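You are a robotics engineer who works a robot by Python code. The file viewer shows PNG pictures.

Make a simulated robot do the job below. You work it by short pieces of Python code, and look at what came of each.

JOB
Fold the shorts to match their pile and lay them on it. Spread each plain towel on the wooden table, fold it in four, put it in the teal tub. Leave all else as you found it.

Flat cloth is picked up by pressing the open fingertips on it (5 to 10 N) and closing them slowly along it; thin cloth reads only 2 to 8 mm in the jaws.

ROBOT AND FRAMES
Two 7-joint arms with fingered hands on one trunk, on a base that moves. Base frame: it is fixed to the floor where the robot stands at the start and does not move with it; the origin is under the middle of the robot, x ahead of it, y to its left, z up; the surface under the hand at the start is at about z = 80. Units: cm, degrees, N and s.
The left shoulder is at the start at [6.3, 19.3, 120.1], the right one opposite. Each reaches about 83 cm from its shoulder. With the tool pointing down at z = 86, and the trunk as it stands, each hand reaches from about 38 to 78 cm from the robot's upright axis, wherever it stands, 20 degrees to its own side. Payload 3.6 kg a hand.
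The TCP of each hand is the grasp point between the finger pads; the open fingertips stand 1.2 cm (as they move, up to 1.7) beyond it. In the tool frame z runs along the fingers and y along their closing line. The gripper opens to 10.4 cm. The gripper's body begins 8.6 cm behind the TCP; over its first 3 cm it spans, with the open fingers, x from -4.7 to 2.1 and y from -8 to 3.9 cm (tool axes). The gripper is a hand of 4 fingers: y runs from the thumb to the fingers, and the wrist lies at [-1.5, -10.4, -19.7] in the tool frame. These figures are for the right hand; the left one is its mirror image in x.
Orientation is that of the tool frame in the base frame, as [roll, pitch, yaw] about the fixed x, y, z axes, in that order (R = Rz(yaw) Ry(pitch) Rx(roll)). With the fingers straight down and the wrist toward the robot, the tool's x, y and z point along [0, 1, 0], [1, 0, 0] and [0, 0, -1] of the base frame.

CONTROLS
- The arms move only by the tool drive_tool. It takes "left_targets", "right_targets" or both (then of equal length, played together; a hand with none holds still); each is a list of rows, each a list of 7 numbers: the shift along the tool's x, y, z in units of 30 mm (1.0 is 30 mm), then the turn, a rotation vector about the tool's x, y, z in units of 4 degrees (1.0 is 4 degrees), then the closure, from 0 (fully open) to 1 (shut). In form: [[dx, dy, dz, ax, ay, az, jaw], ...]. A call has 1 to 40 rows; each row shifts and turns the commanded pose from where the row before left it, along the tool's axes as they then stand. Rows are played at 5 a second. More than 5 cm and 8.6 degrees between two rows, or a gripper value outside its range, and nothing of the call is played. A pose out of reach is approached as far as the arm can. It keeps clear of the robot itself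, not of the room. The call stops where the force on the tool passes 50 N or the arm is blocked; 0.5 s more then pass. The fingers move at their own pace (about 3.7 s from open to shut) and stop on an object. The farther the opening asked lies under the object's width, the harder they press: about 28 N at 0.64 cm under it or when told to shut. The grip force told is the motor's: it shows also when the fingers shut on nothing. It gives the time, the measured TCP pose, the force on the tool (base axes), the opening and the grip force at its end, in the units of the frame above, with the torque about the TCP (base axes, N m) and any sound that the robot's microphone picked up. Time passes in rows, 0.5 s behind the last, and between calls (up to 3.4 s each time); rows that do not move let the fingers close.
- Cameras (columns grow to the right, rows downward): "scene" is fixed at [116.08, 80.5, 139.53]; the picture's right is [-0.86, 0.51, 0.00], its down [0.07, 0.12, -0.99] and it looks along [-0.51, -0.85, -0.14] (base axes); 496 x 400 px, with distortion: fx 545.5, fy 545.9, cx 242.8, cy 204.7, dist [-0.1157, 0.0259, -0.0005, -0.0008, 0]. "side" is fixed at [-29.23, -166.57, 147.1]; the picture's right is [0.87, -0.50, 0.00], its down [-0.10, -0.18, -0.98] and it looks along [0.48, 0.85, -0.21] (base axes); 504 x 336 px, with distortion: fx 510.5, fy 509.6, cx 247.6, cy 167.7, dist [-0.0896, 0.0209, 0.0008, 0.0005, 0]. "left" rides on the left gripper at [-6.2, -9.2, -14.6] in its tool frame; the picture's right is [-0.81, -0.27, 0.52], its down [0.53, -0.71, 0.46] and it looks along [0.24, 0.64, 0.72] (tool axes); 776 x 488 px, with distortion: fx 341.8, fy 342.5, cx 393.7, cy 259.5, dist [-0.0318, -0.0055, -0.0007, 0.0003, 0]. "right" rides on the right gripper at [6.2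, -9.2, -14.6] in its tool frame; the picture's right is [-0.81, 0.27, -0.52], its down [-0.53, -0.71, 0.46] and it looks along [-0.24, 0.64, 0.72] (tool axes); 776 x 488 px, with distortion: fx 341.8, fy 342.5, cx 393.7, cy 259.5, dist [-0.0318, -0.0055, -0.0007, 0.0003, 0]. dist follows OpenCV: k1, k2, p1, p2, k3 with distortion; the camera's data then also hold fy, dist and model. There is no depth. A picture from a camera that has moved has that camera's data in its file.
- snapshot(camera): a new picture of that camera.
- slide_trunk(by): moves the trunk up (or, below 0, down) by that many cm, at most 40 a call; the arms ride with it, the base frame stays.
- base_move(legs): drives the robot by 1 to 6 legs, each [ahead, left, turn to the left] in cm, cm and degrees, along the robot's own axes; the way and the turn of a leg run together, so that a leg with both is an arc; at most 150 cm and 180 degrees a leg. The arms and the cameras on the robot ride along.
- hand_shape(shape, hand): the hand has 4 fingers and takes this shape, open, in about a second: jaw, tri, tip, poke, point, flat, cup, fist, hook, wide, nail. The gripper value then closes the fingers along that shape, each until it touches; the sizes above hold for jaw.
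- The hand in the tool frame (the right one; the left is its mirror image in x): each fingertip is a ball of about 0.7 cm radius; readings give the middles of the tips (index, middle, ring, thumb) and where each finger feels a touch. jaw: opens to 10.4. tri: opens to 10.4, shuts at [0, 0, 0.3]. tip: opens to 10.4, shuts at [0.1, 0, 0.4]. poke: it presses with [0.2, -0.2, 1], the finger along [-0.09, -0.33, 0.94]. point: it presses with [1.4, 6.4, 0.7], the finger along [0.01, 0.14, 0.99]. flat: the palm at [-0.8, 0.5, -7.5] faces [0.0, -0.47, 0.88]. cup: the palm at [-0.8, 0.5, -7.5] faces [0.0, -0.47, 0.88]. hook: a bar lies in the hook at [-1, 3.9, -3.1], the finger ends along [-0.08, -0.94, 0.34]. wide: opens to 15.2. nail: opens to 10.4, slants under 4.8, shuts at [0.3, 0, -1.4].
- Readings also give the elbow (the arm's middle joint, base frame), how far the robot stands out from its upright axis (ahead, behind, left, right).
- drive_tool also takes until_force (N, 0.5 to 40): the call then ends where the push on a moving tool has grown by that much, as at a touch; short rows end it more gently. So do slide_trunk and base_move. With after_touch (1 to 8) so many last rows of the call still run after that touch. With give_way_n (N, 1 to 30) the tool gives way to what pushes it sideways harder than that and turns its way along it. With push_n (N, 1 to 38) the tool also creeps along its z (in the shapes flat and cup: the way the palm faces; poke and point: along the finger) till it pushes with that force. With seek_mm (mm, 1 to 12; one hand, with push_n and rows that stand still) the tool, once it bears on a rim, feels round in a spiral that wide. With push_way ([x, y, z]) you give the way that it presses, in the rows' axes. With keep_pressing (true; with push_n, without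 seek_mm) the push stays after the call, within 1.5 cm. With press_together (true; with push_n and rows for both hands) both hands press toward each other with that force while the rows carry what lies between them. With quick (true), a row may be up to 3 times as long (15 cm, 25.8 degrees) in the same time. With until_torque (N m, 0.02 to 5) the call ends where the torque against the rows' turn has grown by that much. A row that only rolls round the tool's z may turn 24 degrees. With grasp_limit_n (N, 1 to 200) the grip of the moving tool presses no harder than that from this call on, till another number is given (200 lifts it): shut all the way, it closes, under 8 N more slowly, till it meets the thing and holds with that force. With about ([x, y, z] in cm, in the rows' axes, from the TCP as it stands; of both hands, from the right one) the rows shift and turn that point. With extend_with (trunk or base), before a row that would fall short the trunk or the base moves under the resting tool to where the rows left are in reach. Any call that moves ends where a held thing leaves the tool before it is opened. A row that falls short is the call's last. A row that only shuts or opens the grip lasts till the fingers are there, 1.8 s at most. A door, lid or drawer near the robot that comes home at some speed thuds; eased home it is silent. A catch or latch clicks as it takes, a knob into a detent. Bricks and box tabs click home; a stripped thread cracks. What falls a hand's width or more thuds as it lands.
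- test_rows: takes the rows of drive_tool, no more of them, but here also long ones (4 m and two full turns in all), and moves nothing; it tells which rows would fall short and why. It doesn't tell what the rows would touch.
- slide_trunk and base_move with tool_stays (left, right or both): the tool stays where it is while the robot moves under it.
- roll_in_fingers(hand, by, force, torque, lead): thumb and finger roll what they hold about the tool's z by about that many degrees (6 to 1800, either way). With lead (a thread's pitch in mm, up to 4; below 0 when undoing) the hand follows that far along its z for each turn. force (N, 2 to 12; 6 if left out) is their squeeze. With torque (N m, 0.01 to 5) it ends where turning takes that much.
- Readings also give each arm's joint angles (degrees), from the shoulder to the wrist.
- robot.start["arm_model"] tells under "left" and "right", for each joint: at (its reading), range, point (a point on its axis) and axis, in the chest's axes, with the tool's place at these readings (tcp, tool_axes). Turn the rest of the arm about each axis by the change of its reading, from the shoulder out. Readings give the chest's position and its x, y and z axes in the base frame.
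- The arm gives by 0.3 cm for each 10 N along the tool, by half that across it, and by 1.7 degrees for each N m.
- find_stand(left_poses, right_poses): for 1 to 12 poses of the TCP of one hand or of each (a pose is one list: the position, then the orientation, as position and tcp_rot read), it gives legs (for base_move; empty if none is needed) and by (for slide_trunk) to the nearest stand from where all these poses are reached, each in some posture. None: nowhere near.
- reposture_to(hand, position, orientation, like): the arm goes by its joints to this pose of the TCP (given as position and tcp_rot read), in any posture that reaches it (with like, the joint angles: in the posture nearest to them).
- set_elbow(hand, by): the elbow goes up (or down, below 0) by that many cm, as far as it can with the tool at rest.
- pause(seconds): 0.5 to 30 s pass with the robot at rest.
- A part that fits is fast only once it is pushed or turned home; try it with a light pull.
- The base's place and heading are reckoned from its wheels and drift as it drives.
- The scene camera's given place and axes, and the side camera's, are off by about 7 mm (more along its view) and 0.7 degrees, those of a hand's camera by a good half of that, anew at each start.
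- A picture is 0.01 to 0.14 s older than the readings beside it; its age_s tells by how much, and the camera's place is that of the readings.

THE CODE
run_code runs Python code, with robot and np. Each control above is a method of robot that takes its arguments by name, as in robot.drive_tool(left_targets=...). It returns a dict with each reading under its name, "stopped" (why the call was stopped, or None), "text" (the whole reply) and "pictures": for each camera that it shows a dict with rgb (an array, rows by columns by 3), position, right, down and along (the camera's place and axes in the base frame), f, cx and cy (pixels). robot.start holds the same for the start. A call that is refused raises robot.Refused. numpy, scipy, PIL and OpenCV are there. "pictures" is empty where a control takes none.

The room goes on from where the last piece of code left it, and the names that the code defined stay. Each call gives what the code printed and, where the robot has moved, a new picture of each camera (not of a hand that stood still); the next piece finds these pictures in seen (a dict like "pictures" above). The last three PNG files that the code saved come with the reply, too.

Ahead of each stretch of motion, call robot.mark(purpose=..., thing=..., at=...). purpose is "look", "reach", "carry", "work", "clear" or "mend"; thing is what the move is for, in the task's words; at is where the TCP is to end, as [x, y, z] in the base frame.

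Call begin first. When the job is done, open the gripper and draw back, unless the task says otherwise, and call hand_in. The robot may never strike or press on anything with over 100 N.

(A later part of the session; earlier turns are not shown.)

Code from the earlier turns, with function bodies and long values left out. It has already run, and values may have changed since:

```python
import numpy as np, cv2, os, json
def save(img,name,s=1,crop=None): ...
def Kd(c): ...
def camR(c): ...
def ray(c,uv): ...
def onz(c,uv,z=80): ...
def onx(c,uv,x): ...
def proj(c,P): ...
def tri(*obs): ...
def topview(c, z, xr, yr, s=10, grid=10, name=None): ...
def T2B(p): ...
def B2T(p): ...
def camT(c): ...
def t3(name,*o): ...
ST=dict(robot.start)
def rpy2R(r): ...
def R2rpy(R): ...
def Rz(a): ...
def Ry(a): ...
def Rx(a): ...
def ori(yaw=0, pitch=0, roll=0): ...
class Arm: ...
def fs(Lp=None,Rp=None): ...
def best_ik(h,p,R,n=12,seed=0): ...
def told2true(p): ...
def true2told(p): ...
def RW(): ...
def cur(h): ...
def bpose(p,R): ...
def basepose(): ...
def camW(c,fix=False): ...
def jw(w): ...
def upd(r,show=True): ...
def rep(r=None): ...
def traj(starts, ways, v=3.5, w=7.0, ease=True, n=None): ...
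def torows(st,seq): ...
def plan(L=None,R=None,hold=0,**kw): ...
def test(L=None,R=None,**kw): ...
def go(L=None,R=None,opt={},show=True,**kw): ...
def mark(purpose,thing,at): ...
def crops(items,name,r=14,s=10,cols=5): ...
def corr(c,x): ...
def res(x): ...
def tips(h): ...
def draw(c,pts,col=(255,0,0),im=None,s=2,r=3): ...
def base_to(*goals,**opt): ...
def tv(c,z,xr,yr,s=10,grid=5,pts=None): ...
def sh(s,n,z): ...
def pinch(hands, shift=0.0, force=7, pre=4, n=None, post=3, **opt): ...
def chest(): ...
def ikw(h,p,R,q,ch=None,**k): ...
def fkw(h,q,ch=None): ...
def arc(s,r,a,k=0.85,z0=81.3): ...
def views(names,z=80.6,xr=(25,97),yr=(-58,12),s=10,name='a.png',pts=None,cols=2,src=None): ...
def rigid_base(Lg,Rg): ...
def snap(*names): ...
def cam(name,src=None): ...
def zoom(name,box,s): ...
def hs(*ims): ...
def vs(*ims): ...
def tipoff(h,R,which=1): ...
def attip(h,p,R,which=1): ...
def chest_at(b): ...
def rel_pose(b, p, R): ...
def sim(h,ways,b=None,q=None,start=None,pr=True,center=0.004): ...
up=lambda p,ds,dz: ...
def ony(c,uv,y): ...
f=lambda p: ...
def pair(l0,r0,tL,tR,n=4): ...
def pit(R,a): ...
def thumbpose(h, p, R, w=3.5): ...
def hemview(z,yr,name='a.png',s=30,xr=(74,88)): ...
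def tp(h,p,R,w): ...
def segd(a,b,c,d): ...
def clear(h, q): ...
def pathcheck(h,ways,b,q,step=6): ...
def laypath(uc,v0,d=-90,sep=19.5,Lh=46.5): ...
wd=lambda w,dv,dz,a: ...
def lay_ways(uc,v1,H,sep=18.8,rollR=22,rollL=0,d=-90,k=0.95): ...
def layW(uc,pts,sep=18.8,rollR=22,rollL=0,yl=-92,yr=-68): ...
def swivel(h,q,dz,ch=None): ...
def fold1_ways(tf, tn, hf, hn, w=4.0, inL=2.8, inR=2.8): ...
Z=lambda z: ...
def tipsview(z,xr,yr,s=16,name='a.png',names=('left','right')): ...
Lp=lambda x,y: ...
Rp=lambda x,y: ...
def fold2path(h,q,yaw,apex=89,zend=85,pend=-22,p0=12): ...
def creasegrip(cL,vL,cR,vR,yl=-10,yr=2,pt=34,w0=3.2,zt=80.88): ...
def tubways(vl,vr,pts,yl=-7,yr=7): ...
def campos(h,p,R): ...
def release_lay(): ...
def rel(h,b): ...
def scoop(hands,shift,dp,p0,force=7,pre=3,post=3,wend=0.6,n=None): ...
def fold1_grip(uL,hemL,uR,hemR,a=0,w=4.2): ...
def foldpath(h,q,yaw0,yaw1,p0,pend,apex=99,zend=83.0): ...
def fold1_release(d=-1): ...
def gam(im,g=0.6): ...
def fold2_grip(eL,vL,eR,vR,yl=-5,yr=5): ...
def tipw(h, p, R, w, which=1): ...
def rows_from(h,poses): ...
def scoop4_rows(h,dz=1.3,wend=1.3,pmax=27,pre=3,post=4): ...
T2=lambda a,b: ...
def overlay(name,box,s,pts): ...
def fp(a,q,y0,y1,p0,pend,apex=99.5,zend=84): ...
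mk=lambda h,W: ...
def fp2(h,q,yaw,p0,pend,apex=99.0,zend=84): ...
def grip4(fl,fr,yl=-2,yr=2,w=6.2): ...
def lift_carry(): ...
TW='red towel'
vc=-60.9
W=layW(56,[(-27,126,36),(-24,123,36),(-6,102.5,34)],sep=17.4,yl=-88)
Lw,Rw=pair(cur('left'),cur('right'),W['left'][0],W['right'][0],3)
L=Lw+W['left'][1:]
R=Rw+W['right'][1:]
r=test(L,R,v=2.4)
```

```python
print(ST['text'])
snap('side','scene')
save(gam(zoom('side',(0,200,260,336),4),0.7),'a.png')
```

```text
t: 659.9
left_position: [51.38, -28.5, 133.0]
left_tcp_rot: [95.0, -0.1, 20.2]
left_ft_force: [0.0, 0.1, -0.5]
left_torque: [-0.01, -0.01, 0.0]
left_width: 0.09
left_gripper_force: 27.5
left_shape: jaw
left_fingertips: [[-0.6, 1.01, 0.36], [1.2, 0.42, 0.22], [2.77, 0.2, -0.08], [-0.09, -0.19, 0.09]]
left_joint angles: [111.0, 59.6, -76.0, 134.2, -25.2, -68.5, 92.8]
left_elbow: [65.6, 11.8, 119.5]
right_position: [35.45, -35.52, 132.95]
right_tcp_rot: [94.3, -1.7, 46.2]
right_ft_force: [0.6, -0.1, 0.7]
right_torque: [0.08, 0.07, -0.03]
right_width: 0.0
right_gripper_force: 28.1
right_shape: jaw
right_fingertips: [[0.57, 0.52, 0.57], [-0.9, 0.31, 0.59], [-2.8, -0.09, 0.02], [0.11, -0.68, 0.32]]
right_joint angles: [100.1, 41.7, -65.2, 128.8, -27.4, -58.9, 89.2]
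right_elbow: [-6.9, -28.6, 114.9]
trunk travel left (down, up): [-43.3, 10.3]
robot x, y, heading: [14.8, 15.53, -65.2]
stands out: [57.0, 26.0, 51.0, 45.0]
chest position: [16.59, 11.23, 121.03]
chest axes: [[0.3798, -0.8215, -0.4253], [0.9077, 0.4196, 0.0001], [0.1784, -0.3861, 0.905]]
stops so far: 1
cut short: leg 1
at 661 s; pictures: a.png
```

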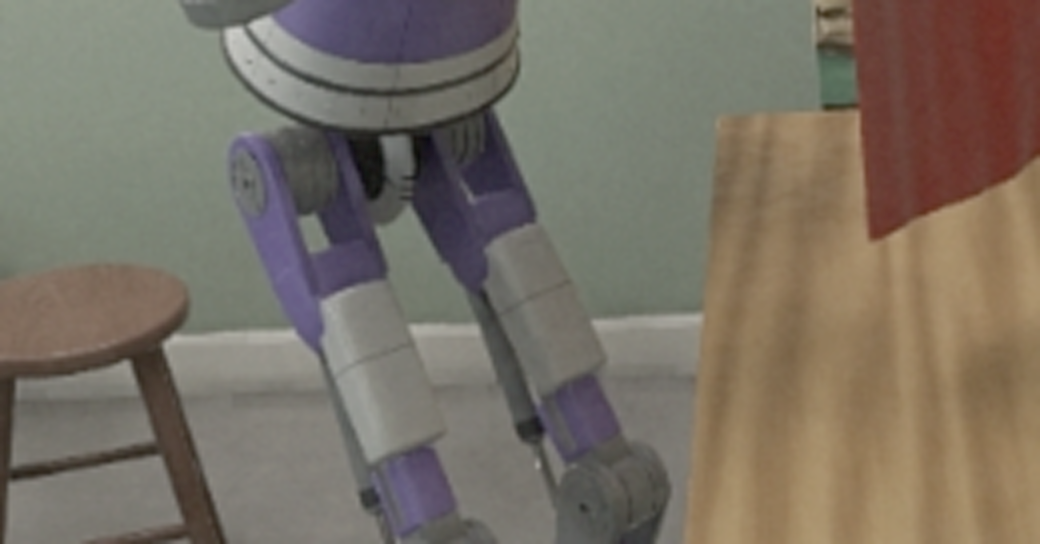

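```python
pts=np.vstack([tips('left'),tips('right')])
a=overlay('side',(160,70,300,280),4,pts); b=overlay('scene',(200,120,340,330),4,pts)
save(np.hstack([a,b]),'a.png')
print(tri((cam('side'),(217.5,260)),(cam('scene'),(284,312))), tri((cam('side'),(268,235)),(cam('scene'),(224,326))))
```

```text
(array([ 44.9, -21.1,  89.3]), [0.36, 0.36]) (array([62.6, -7.1, 91.5]), [0.04, 0.04])
at 661 s; pictures: a.png
```

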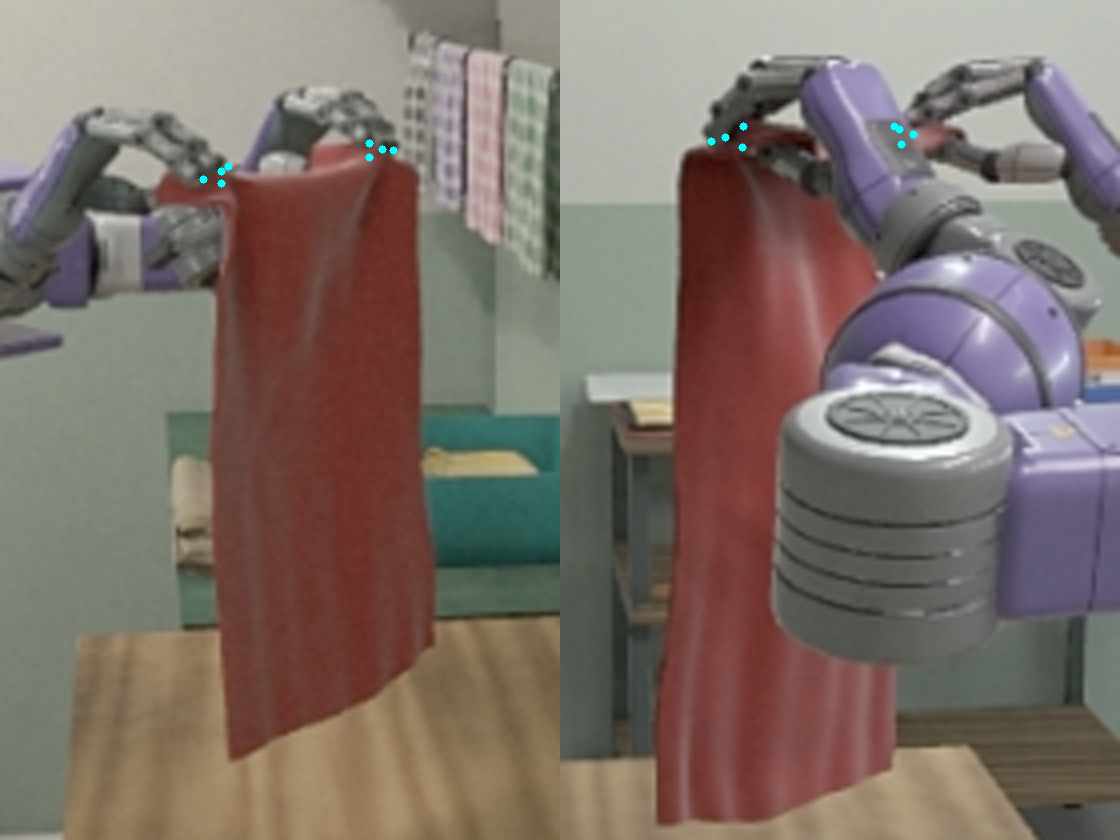

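```python
mark('work',TW,L[-1][0])
r=go(L,R,v=2.4); print(r['stopped'])
```

```text
25 rows
left [ 64.7  -6.  102.5] z [ 0.02 -0.56 -0.83] y [ 0.03 -0.83  0.56] F [ 0.1  0.1 -0.2] w 0.09 g 27.9 q [130, 65, -124, 98, 9, 13, 81]
right [ 47.3  -6.  102.5] z [ 0.54 -0.34 -0.77] y [ 0.31 -0.77  0.56] F [ 0.4 -0.2  0.1] w 0.0 g 28.3 q [79, 5, -80, 120, -22, -115, 92]
t 666.4 base [  7.5  21.3 -44.4] chest [16.62, 11.24, 121.06] [0.3798, -0.8217, -0.425] out [64.0, 26.0, 54.0, 26.0]
None
at 667 s; pictures: scene, right, left, side
```

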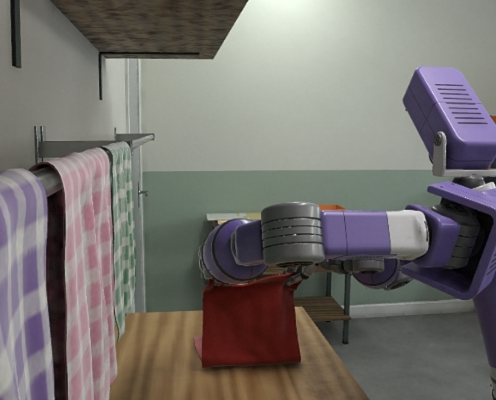

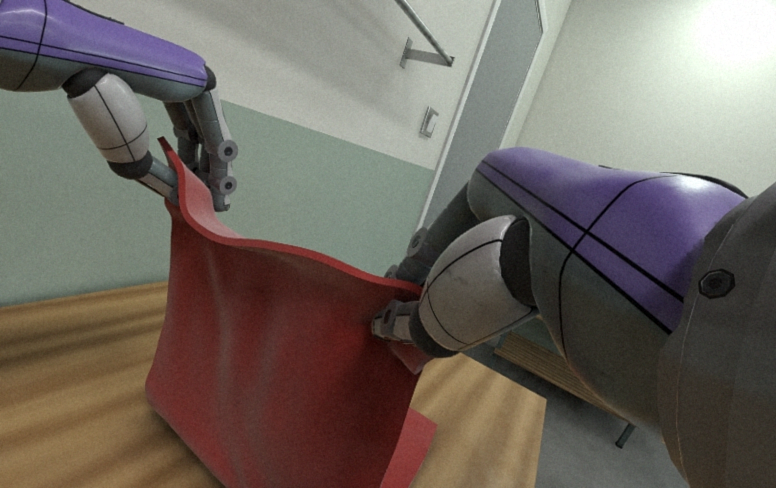

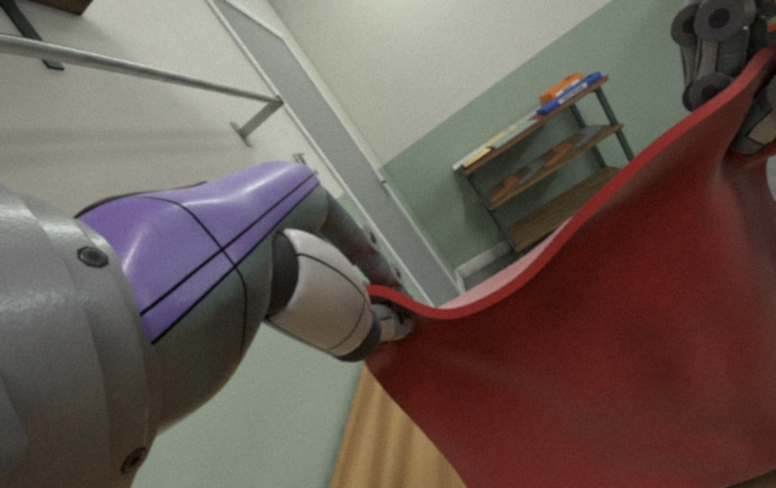

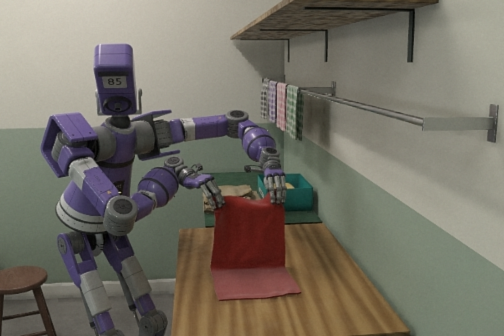

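```python
b=(6.3,32.8,-44.4)
W=layW(54.8,[(12.5,91,33),(17.8,82.7,30)],sep=17.4,yl=-88)
for h in ('left','right'):
    q,_=sim(h,W[h],b=b)
    p,Rr=W[h][-1]
    sim(h,[(p+[0,4.3,4.0],Rr),(p+[0,4.5,9],Rr)],b=b,q=q)
views(['side','scene'],z=80.4,xr=(25,85),yr=(-40,30),s=8,src=seen)
```

```text
left [64. 12. 91.] q [99, 72, -105, 94, 16, 19, 58] err 0.0 elbow [ 53.  54. 116.]
  left [64. 18. 83.] q [84, 71, -100, 86, 22, 27, 46] err 0.0 elbow [ 52.  55. 113.]
  left [64. 22. 87.] q [90, 81, -103, 93, 15, 29, 53] err 0.0 elbow [ 50.  59. 116.]
  left [64. 22. 92.] q [98, 86, -103, 99, 1, 27, 69] err 0.0 elbow [ 49.  61. 118.]
  right [46. 12. 91.] q [65, -1, -91, 106, -35, -110, 102] err 0.0 elbow [14.  3. 96.]
  right [46. 18. 83.] q [55, -7, -95, 90, -40, -103, 111] err 0.0 elbow [13.  9. 94.]
  right [46. 22. 87.] q [53, -14, -95, 91, -43, -109, 105] err 0.0 elbow [14. 12. 94.]
  right [46. 22. 92.] q [55, -16, -92, 97, -44, -113, 97] err 0.0 elbow [16. 12. 95.]
at 667 s; pictures: a.png
```

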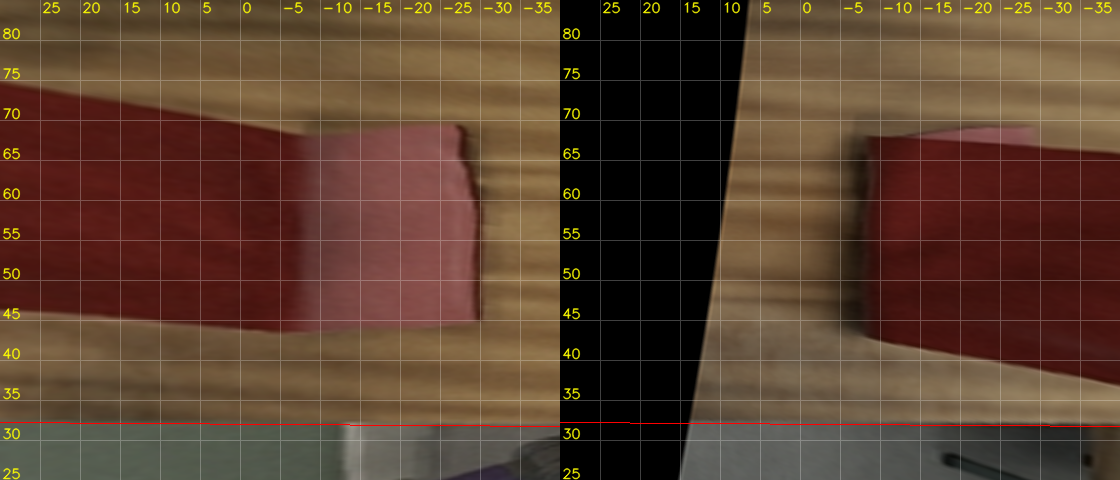

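```python
def simseq(b,vend,rel,b2,hov,pr=True):
    W=layW(54.8,[(vend-5.3,91,33),(vend,82.7,30)],sep=17.4,yl=-88)
    h='left'
    q,_=sim(h,W[h],b=b,pr=pr); p,Rr=W[h][-1]
    q,_=sim(h,[(p+np.array(d),ori(y,pt)) for d,y,pt in rel],b=b,q=q,pr=pr)
    print('fold 1')
    a=np.array(hov)
    ways=[(a,ori(-90,4)),(a+[0,0,-6.5],ori(-90,9))]
    tail=hov[1]+1.5-47+5.3
    for t,z,f in ((0.41,98,0.35),(0.56,99,0.5),(0.89,88.1,0.95),(1,83.6,1)):
        ways.append((np.array([a[0],a[1]+(tail-a[1])*t,z]),ori(-90,6-24*f)))
    q,_=sim(h,ways,b=b2,q=q,pr=pr)
    return q
simseq((6.3,32.8,-44.4),17.8,[((0,4.3,4),-88,30),((0,4.5,9),-88,30)],(10.9,-7.8,0),(64,20.5,87.5))
print('---')
simseq((6.3,32.8,-44.4),16,[((0,4.3,4),-88,30),((0,4.5,9),-88,30)],(10.9,-7.8,0),(64,19,87.5))
```

```text
left [64. 12. 91.] q [99, 72, -105, 94, 16, 19, 58] err 0.0 elbow [ 53.  54. 116.]
  left [64. 18. 83.] q [84, 71, -100, 86, 22, 27, 46] err 0.0 elbow [ 52.  55. 113.]
  left [64. 22. 87.] q [90, 81, -103, 93, 15, 29, 53] err 0.0 elbow [ 50.  59. 116.]
  left [64. 22. 92.] q [98, 86, -103, 99, 1, 27, 69] err 0.0 elbow [ 49.  61. 118.]
fold 1
  left [64. 20. 88.] q [108, 52, -107, 63, -39, 67, 82] err 0.0 elbow [ 39.  34. 117.]
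  left [64. 20. 81.] q [97, 45, -103, 47, -32, 70, 70] err 0.0 elbow [ 40.  32. 112.]
  left [64.  4. 98.] q [126, 41, -111, 85, -50, 57, 119] err 0.0 elbow [ 42.  30. 124.]
  left [64. -2. 99.] q [128, 32, -111, 84, -53, 55, 128] err 0.0 elbow [ 45.  26. 126.]
  left [ 64. -15.  88.] q [118, 3, -117, 64, -61, 51, 140] err 0.0 elbow [ 49.  10. 120.]
  left [ 64. -20.  84.] q [110, -8, -117, 48, -62, 52, 137] err 0.0 elbow [ 48.   4. 116.]
---
  left [64. 11. 91.] q [99, 69, -103, 93, 15, 18, 60] err 0.0 elbow [ 53.  53. 116.]
  left [64. 16. 83.] q [84, 69, -98, 85, 20, 25, 48] err 0.0 elbow [ 52.  54. 113.]
  left [64. 20. 87.] q [89, 79, -101, 93, 14, 26, 54] err 0.0 elbow [ 51.  58. 116.]
  left [64. 20. 92.] q [98, 84, -103, 99, 1, 25, 70] err 0.0 elbow [ 50.  60. 118.]
fold 1
  left [64. 19. 88.] q [110, 51, -110, 65, -37, 65, 84] err 0.0 elbow [ 39.  34. 117.]
  left [64. 19. 81.] q [98, 45, -105, 51, -30, 67, 71] err 0.0 elbow [ 40.  32. 112.]
  left [64.  3. 98.] q [128, 39, -113, 85, -48, 55, 119] err 0.0 elbow [ 43.  29. 125.]
  left [64. -4. 99.] q [130, 29, -114, 84, -50, 53, 129] err 0.0 elbow [ 45.  24. 126.]
  left [ 64. -17.  88.] q [119, -1, -119, 61, -57, 50, 139] err 0.0 elbow [ 49.   8. 121.]
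  left [ 64. -21.  84.] q [110, -12, -119, 43, -58, 53, 136] err 0.0 elbow [ 47.   2. 116.]
at 667 s; pictures: none, as the robot has not moved
```

```python
u,v,hd=basepose()
mark('work',TW,(63.5,17.3,82.7))
r=base_to((u-1.2,v+11.5,hd)); print(r['stopped'])
v0=cur('left')[0][1]
W=layW(54.8,[(v0+6.7,91,33),(v0+11.8,82.7,30)],sep=17.4,yl=-88)
r=test(W['left'],W['right'],v=2.0)
if 'every row' in r['text'] and not ST['stopped']:
    r=go(W['left'],W['right'],v=2.0); print(r['stopped'])
```

```text
left [ 63.7   5.4 102.5] z [ 0.02 -0.56 -0.83] y [ 0.03 -0.83  0.56] F [ 0.2  0.2 -0.2] w 0.09 g 27.5 q [130, 65, -124, 98, 9, 13, 81]
right [ 46.4   5.4 102.5] z [ 0.54 -0.34 -0.77] y [ 0.32 -0.77  0.56] F [ 0.5 -0.2  0.2] w 0.0 g 28.3 q [79, 5, -80, 120, -22, -115, 92]
t 668.3 base [  6.3  32.3 -43.9] chest [19.65, 22.17, 121.06] [0.3812, -0.8212, -0.4246] out [64.0, 26.0, 54.0, 26.0]
None
14 rows: every row is in reach
left fingertips at the last pose, as now bent (base frame): [[64.8, -9.1, 82.8], [66.6, -9.1, 82.8], [68.1, -9.3, 82.8], [65.6, -8.1, 82.5]]
right fingertips at the last pose, as now bent (base frame): [[50.3, -2.6, 82.8], [48.8, -2.8, 82.2], [46.8, -2.5, 81.7], [49.6, -1.7, 82.2]]
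14 rows
left [63.5 17.2 82.7] z [ 0.02 -0.5  -0.87] y [ 0.03 -0.86  0.5 ] F [0.2 0.1 0. ] w 0.09 g 27.7 q [85, 71, -101, 86, 23, 26, 45]
right [46.2 17.2 82.7] z [ 0.52 -0.29 -0.8 ] y [ 0.32 -0.8   0.5 ] F [ 0.2 -0.   0.1] w 0.0 g 27.9 q [48, -6, -88, 90, -49, -98, 105]
t 671.6 base [  6.3  32.4 -43.9] chest [19.64, 22.14, 121.06] [0.3812, -0.821, -0.4249] out [56.0, 26.0, 55.0, 26.0]
None
at 672 s; pictures: scene, right, left, side
```

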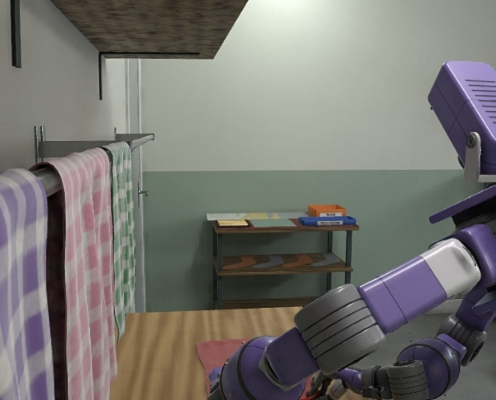

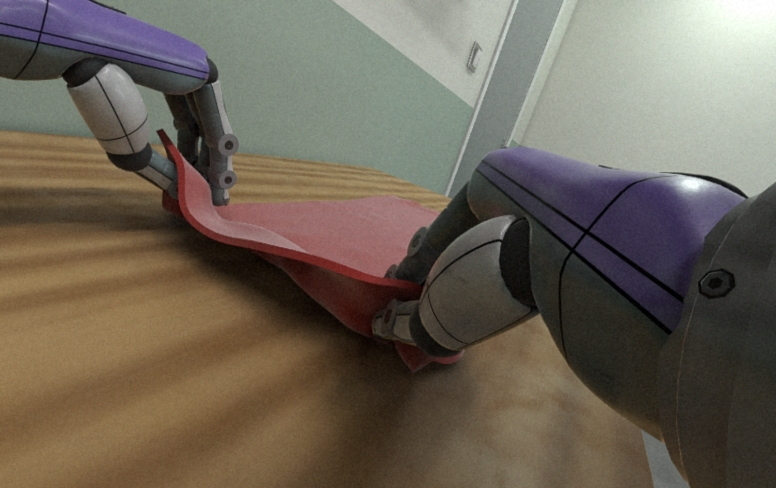

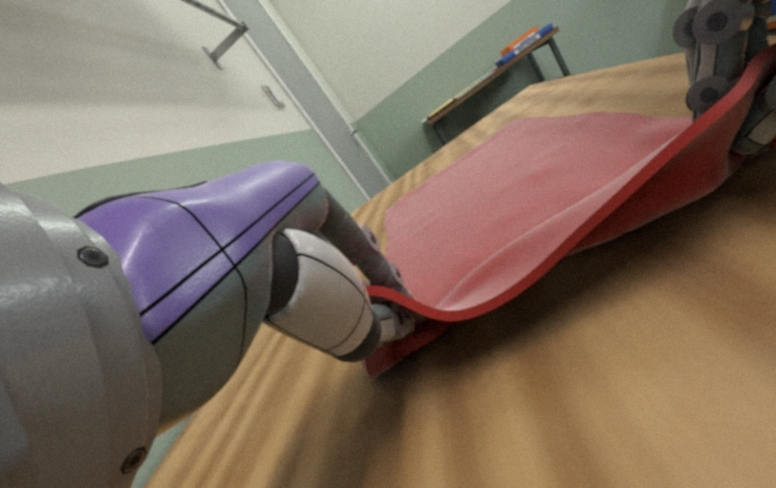

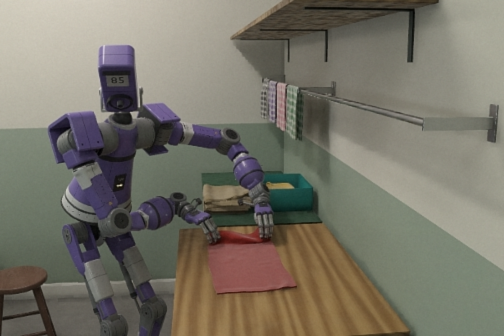

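```python
W={}
for h in ('left','right'):
    p,Rr=cur(h); W[h]=[(p+[0,0.6,0.1],Rr,jw(2.4)),(p+[0,2.6,1.2],Rr,jw(2.6)),(p+[0,4.2,3.2],Rr,jw(3.2))]
mark('clear',TW,W['left'][-1][0])
r=go(W['left'][:1],W['right'][:1],n=4,ease=False)
print(ST['right_fingertips'],ST['left_fingertips'])
r=go(W['left'][1:],W['right'][1:],v=1.6); print(r['stopped'])
print(ST['right_fingertips'],ST['left_fingertips'])
```

```text
4 rows
left [63.5 17.8 82.8] z [ 0.02 -0.5  -0.87] y [ 0.03 -0.87  0.5 ] F [ 0.1  0.  -0.1] w 2.33 g 0.2 q [85, 72, -101, 87, 22, 27, 45]
right [46.1 17.8 82.8] z [ 0.52 -0.29 -0.8 ] y [ 0.32 -0.8   0.5 ] F [ 0.7 -0.2  0.1] w 2.09 g 0.0 q [47, -7, -88, 90, -49, -98, 105]
t 672.9 base [  6.3  32.4 -43.9] chest [19.65, 22.15, 121.06] [0.3812, -0.821, -0.4249] out [56.0, 26.0, 56.0, 26.0]
[[0.61, 1.95, 0.47], [-1.19, 1.85, 0.4], [-2.81, 1.9, -0.03], [-0.09, -2.06, 0.23]] [[-0.6, 1.88, 0.33], [1.12, 1.87, 0.41], [2.74, 1.84, 0.0], [0.0, -1.99, 0.25]]
5 rows
left [63.5 21.3 85.9] z [ 0.02 -0.5  -0.87] y [ 0.03 -0.87  0.5 ] F [ 0.1 -0.1 -0.1] w 3.16 g 0.0 q [88, 80, -102, 92, 17, 28, 51]
right [46.2 21.3 85.9] z [ 0.52 -0.29 -0.8 ] y [ 0.32 -0.8   0.5 ] F [0.4 0.1 0.3] w 3.21 g 0.1 q [46, -13, -89, 90, -51, -102, 101]
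t 674.4 base [  6.3  32.4 -43.9] chest [19.64, 22.13, 121.06] [0.3812, -0.821, -0.425] out [54.0, 26.0, 57.0, 26.0]
None
[[0.57, 2.36, 0.46], [-1.15, 2.31, 0.44], [-2.83, 2.35, -0.02], [-0.14, -2.35, 0.3]] [[-0.7, 2.34, 0.42], [1.11, 2.32, 0.43], [2.89, 2.36, 0.05], [0.02, -2.35, 0.32]]
at 674 s; pictures: scene, right, left, side
```

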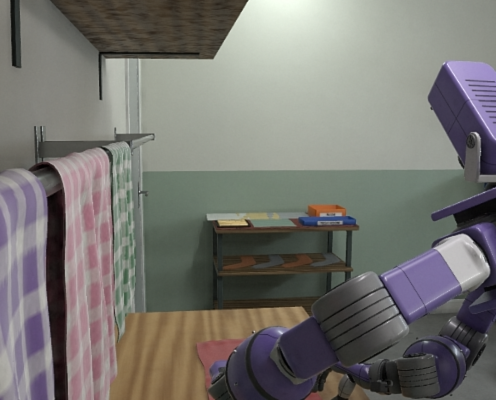

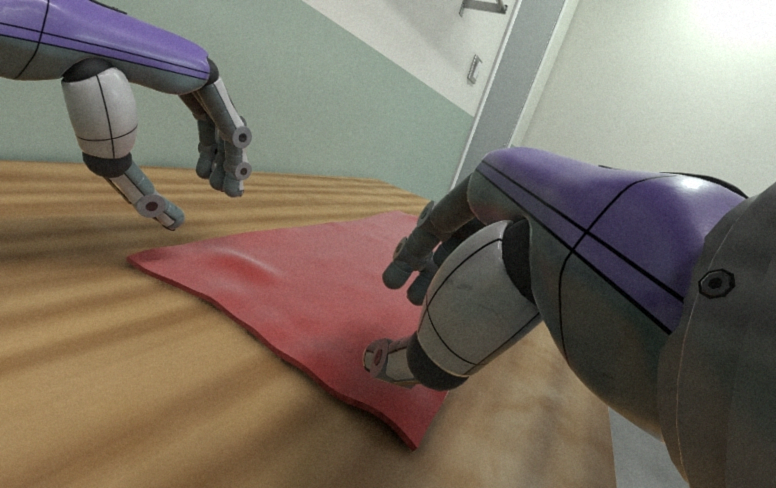

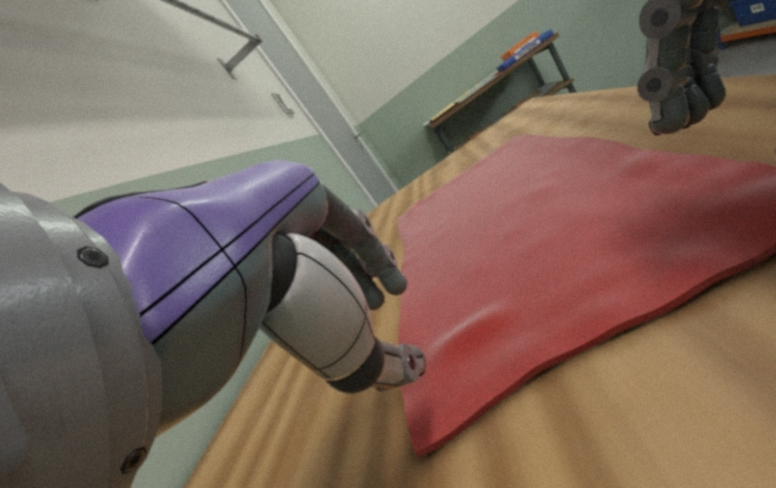

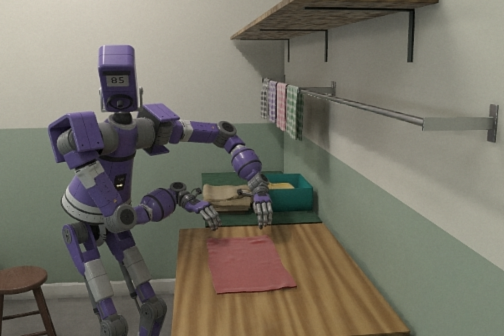

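```python
snap()
views(['side','scene','left','right'],z=80.4,xr=(28,80),yr=(-36,32),s=11)
print(onz(cam('left'),(421,452),80.4),onz(cam('right'),(127,259),80.4),T2((421,452),(127,259)))
print(onz(cam('right'),(414,445),80.4))
print(onz(cam('left'),(519,135),80.4),onz(cam('left'),(399,216),80.4))
for px in [(216,292),(296,287),(207,238),(272,237)]: print(onz(cam('side'),px,80.4).round(1))
```

```text
[65.95199102 24.17540097 80.4       ] [66.626043   24.62810974 80.4       ] (array([65.4, 25.1, 81.2]), [0.15, 0.15])
[42.50077379 22.10276939 80.4       ]
[ 45.00984443 -25.36019339  80.4       ] [ 69.83548039 -25.39370563  80.4       ]
[ 44.5 -24.5  80.4]
[ 68.7 -23.8  80.4]
[43.5 23.3 80.4]
[68.6 21.6 80.4]
at 674 s; pictures: a.png
```

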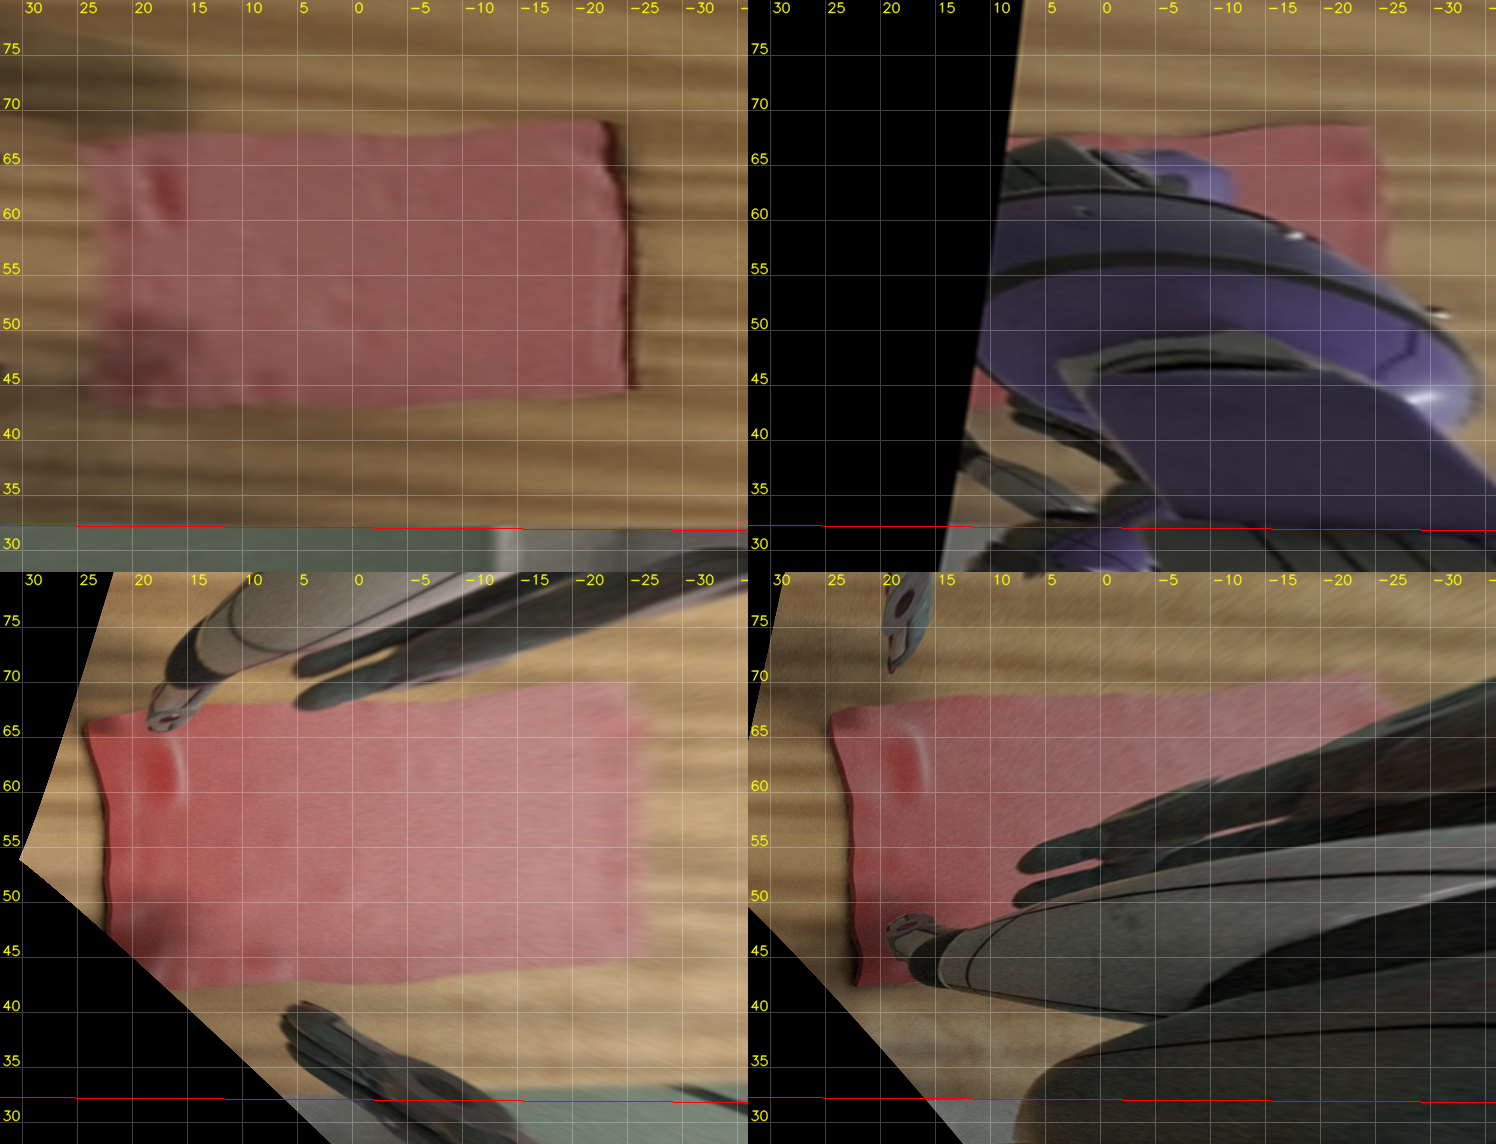

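```python
print(tips('left').round(1),tips('right').round(1))
mark('reach',TW,(63.3,21.5,87.5))
r=base_to((10.3,-7.1,0)); print(r['stopped'])
L=[((61.8,23,87.3),ori(-68,17)),((63.3,21.6,87.0),ori(-90,4))]
R=[((45.8,17.0,89.5),ori(35,10,10)),((46.1,20.8,87.0),ori(90,-2))]
L=[(*w,jw(4.2)) for w in L]; R=[(*w,jw(4.2)) for w in R]
r=test(L,R,v=2.4); sim('left',L); sim('right',R)
```

```text
[[62.8 19.  86.7]
 [64.7 19.1 86.6]
 [66.4 19.3 87. ]
 [63.4 23.2 84.4]] [[47.6 19.6 86.9]
 [46.3 18.8 86.3]
 [44.7 18.  86.2]
 [45.5 23.1 84.4]]
left [58.6 24.8 85.9] z [ 0.36 -0.34 -0.87] y [ 0.63 -0.59  0.5 ] F [-0.1  0.3 -0.1] w 3.16 g 0.0 q [88, 80, -102, 92, 17, 28, 51]
right [46.3 12.7 85.9] z [ 0.58  0.16 -0.8 ] y [ 0.79 -0.34  0.5 ] F [0.3 0.1 0.4] w 3.21 g 0.1 q [46, -13, -89, 91, -51, -102, 101]
t 678.1 base [10.5 -7.5  0.2] chest [11.44, -13.85, 121.06] [0.8481, -0.3171, -0.4245] out [53.0, 26.0, 57.0, 26.0]
None
18 rows: every row is in reach
left fingertips at the last pose, as now bent (base frame): [[65.7, -6.0, 86.7], [67.3, -6.6, 86.7], [68.9, -7.2, 87.1], [68.0, -1.8, 86.5]]
right fingertips at the last pose, as now bent (base frame): [[51.0, 3.7, 86.5], [52.6, 3.1, 86.5], [54.2, 2.5, 86.9], [50.0, -0.9, 86.8]]
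  left [62. 23. 87.] q [107, 65, -112, 74, -19, 50, 80] err 0.0 elbow [ 32.  39. 117.]
  left [63. 22. 87.] q [112, 50, -115, 60, -32, 66, 78] err 0.0 elbow [ 38.  34. 118.]
  right [46. 17. 90.] q [63, -4, -75, 107, 7, -80, 54] err 0.0 elbow [ 36. -22.  96.]
  right [46. 21. 87.] q [83, -12, -80, 77, 59, -63, -6] err 0.0 elbow [ 42. -17. 105.]
at 678 s; pictures: scene, right, left, side
```

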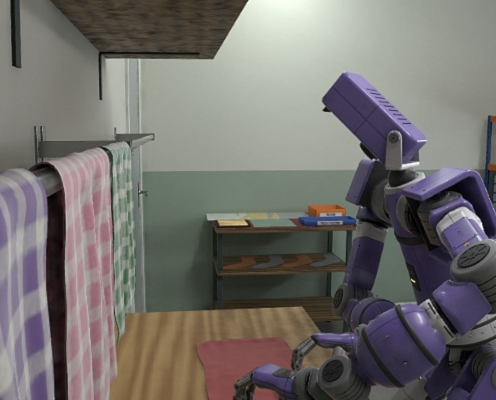

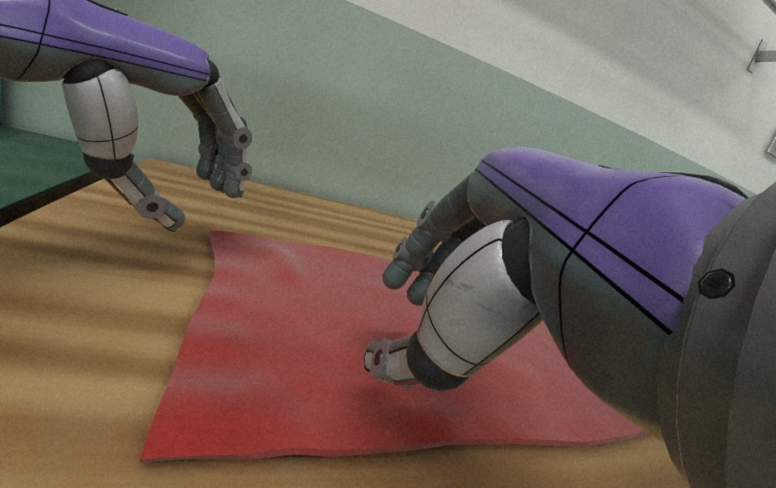

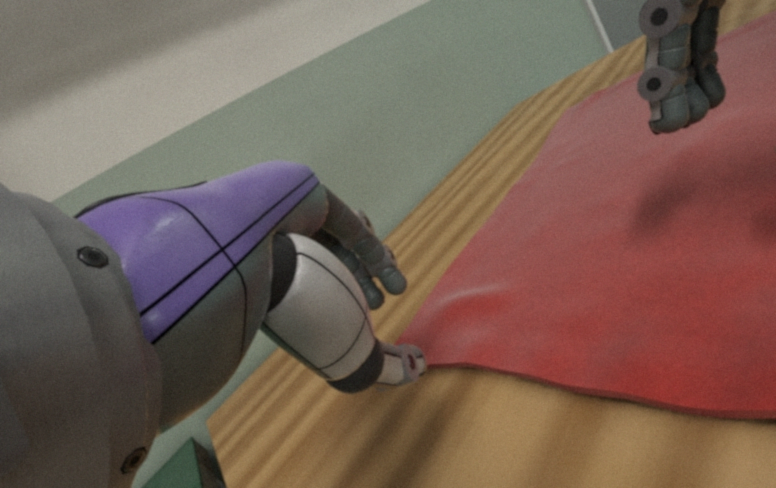

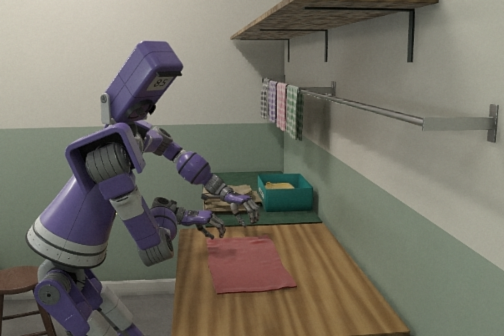

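```python
r=go(L,R,v=2.4); print(r['stopped'])
snap()
tipsview(80.4,(38,72),(8,32),s=28)
```

```text
18 rows
left [63.3 21.6 87. ] z [ 0.   -0.07 -1.  ] y [-0.   -1.    0.07] F [0.2 0.2 0. ] w 4.1 g 0.0 q [113, 50, -119, 61, -29, 66, 77]
right [46.2 20.8 87. ] z [ 0.   -0.04 -1.  ] y [ 0.    1.   -0.04] F [ 0.1 -0.3  0.1] w 4.17 g 0.2 q [93, -11, -91, 78, 68, -54, -1]
t 682.2 base [10.5 -7.5  0.2] chest [11.52, -13.87, 121.04] [0.8477, -0.317, -0.4253] out [59.0, 26.0, 51.0, 26.0]
None
at 682 s; pictures: scene, right, left, side, a.png
```

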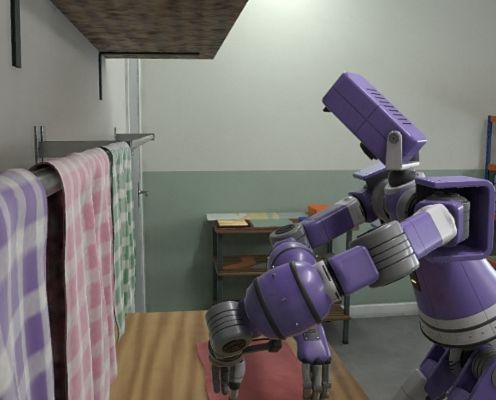

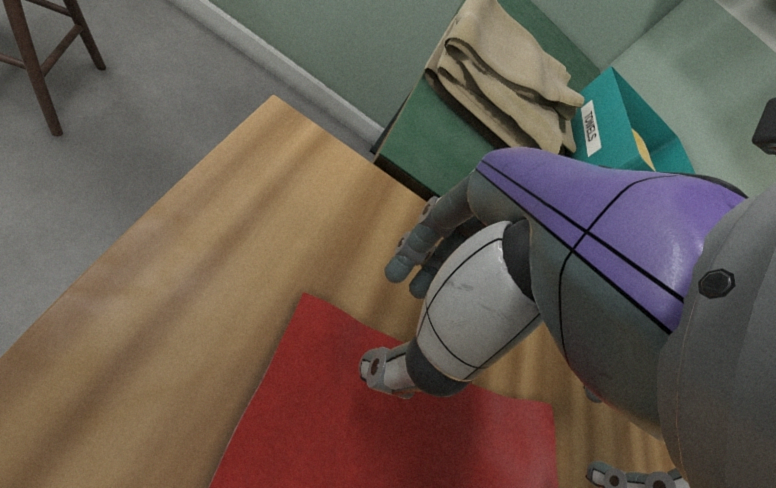

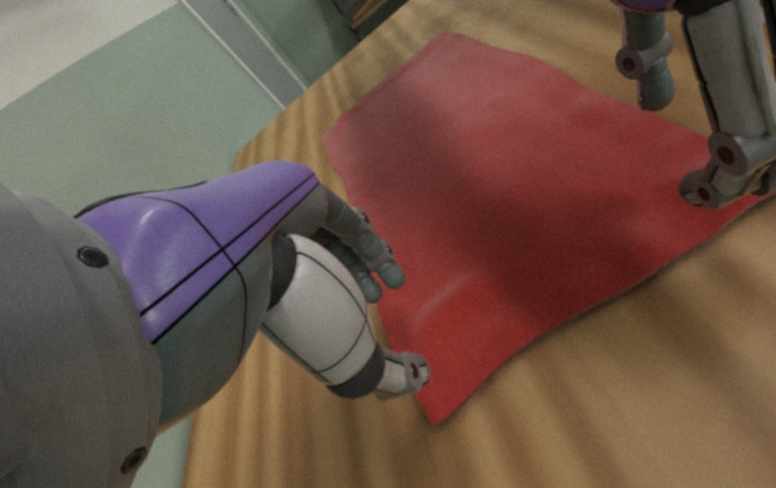

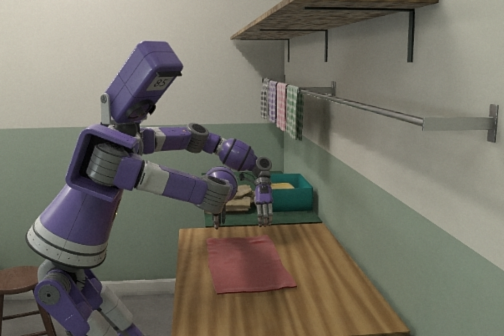

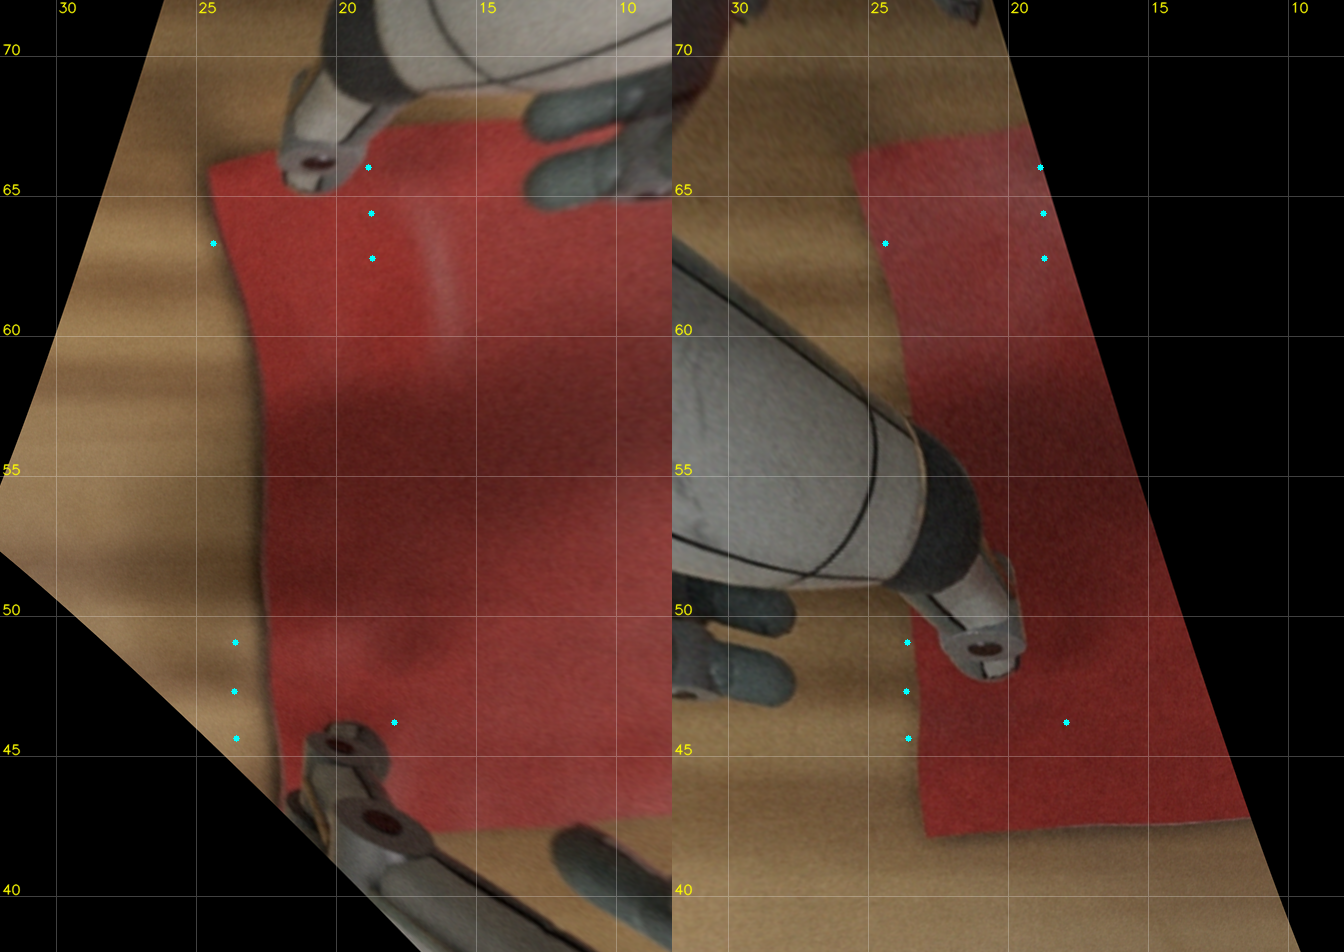

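```python
print(T2((436,425),(551,404)))
tipsview(81.0,(38,72),(8,32),s=28)
views(['left'],z=80.8,xr=(38,74),yr=(-32,-10),s=25,name='b.png',cols=1)
print(cam('left')['position'] if isinstance(cam('left'),dict) else cam('left'), cam('right')['position'])
```

```text
(array([65.3, 25. , 81.4]), [0.1, 0.1])
[ 57.27281695  31.74833285 101.22842513] [ 40.18179385  12.16398717 101.63490557]
at 682 s; pictures: a.png, b.png
```

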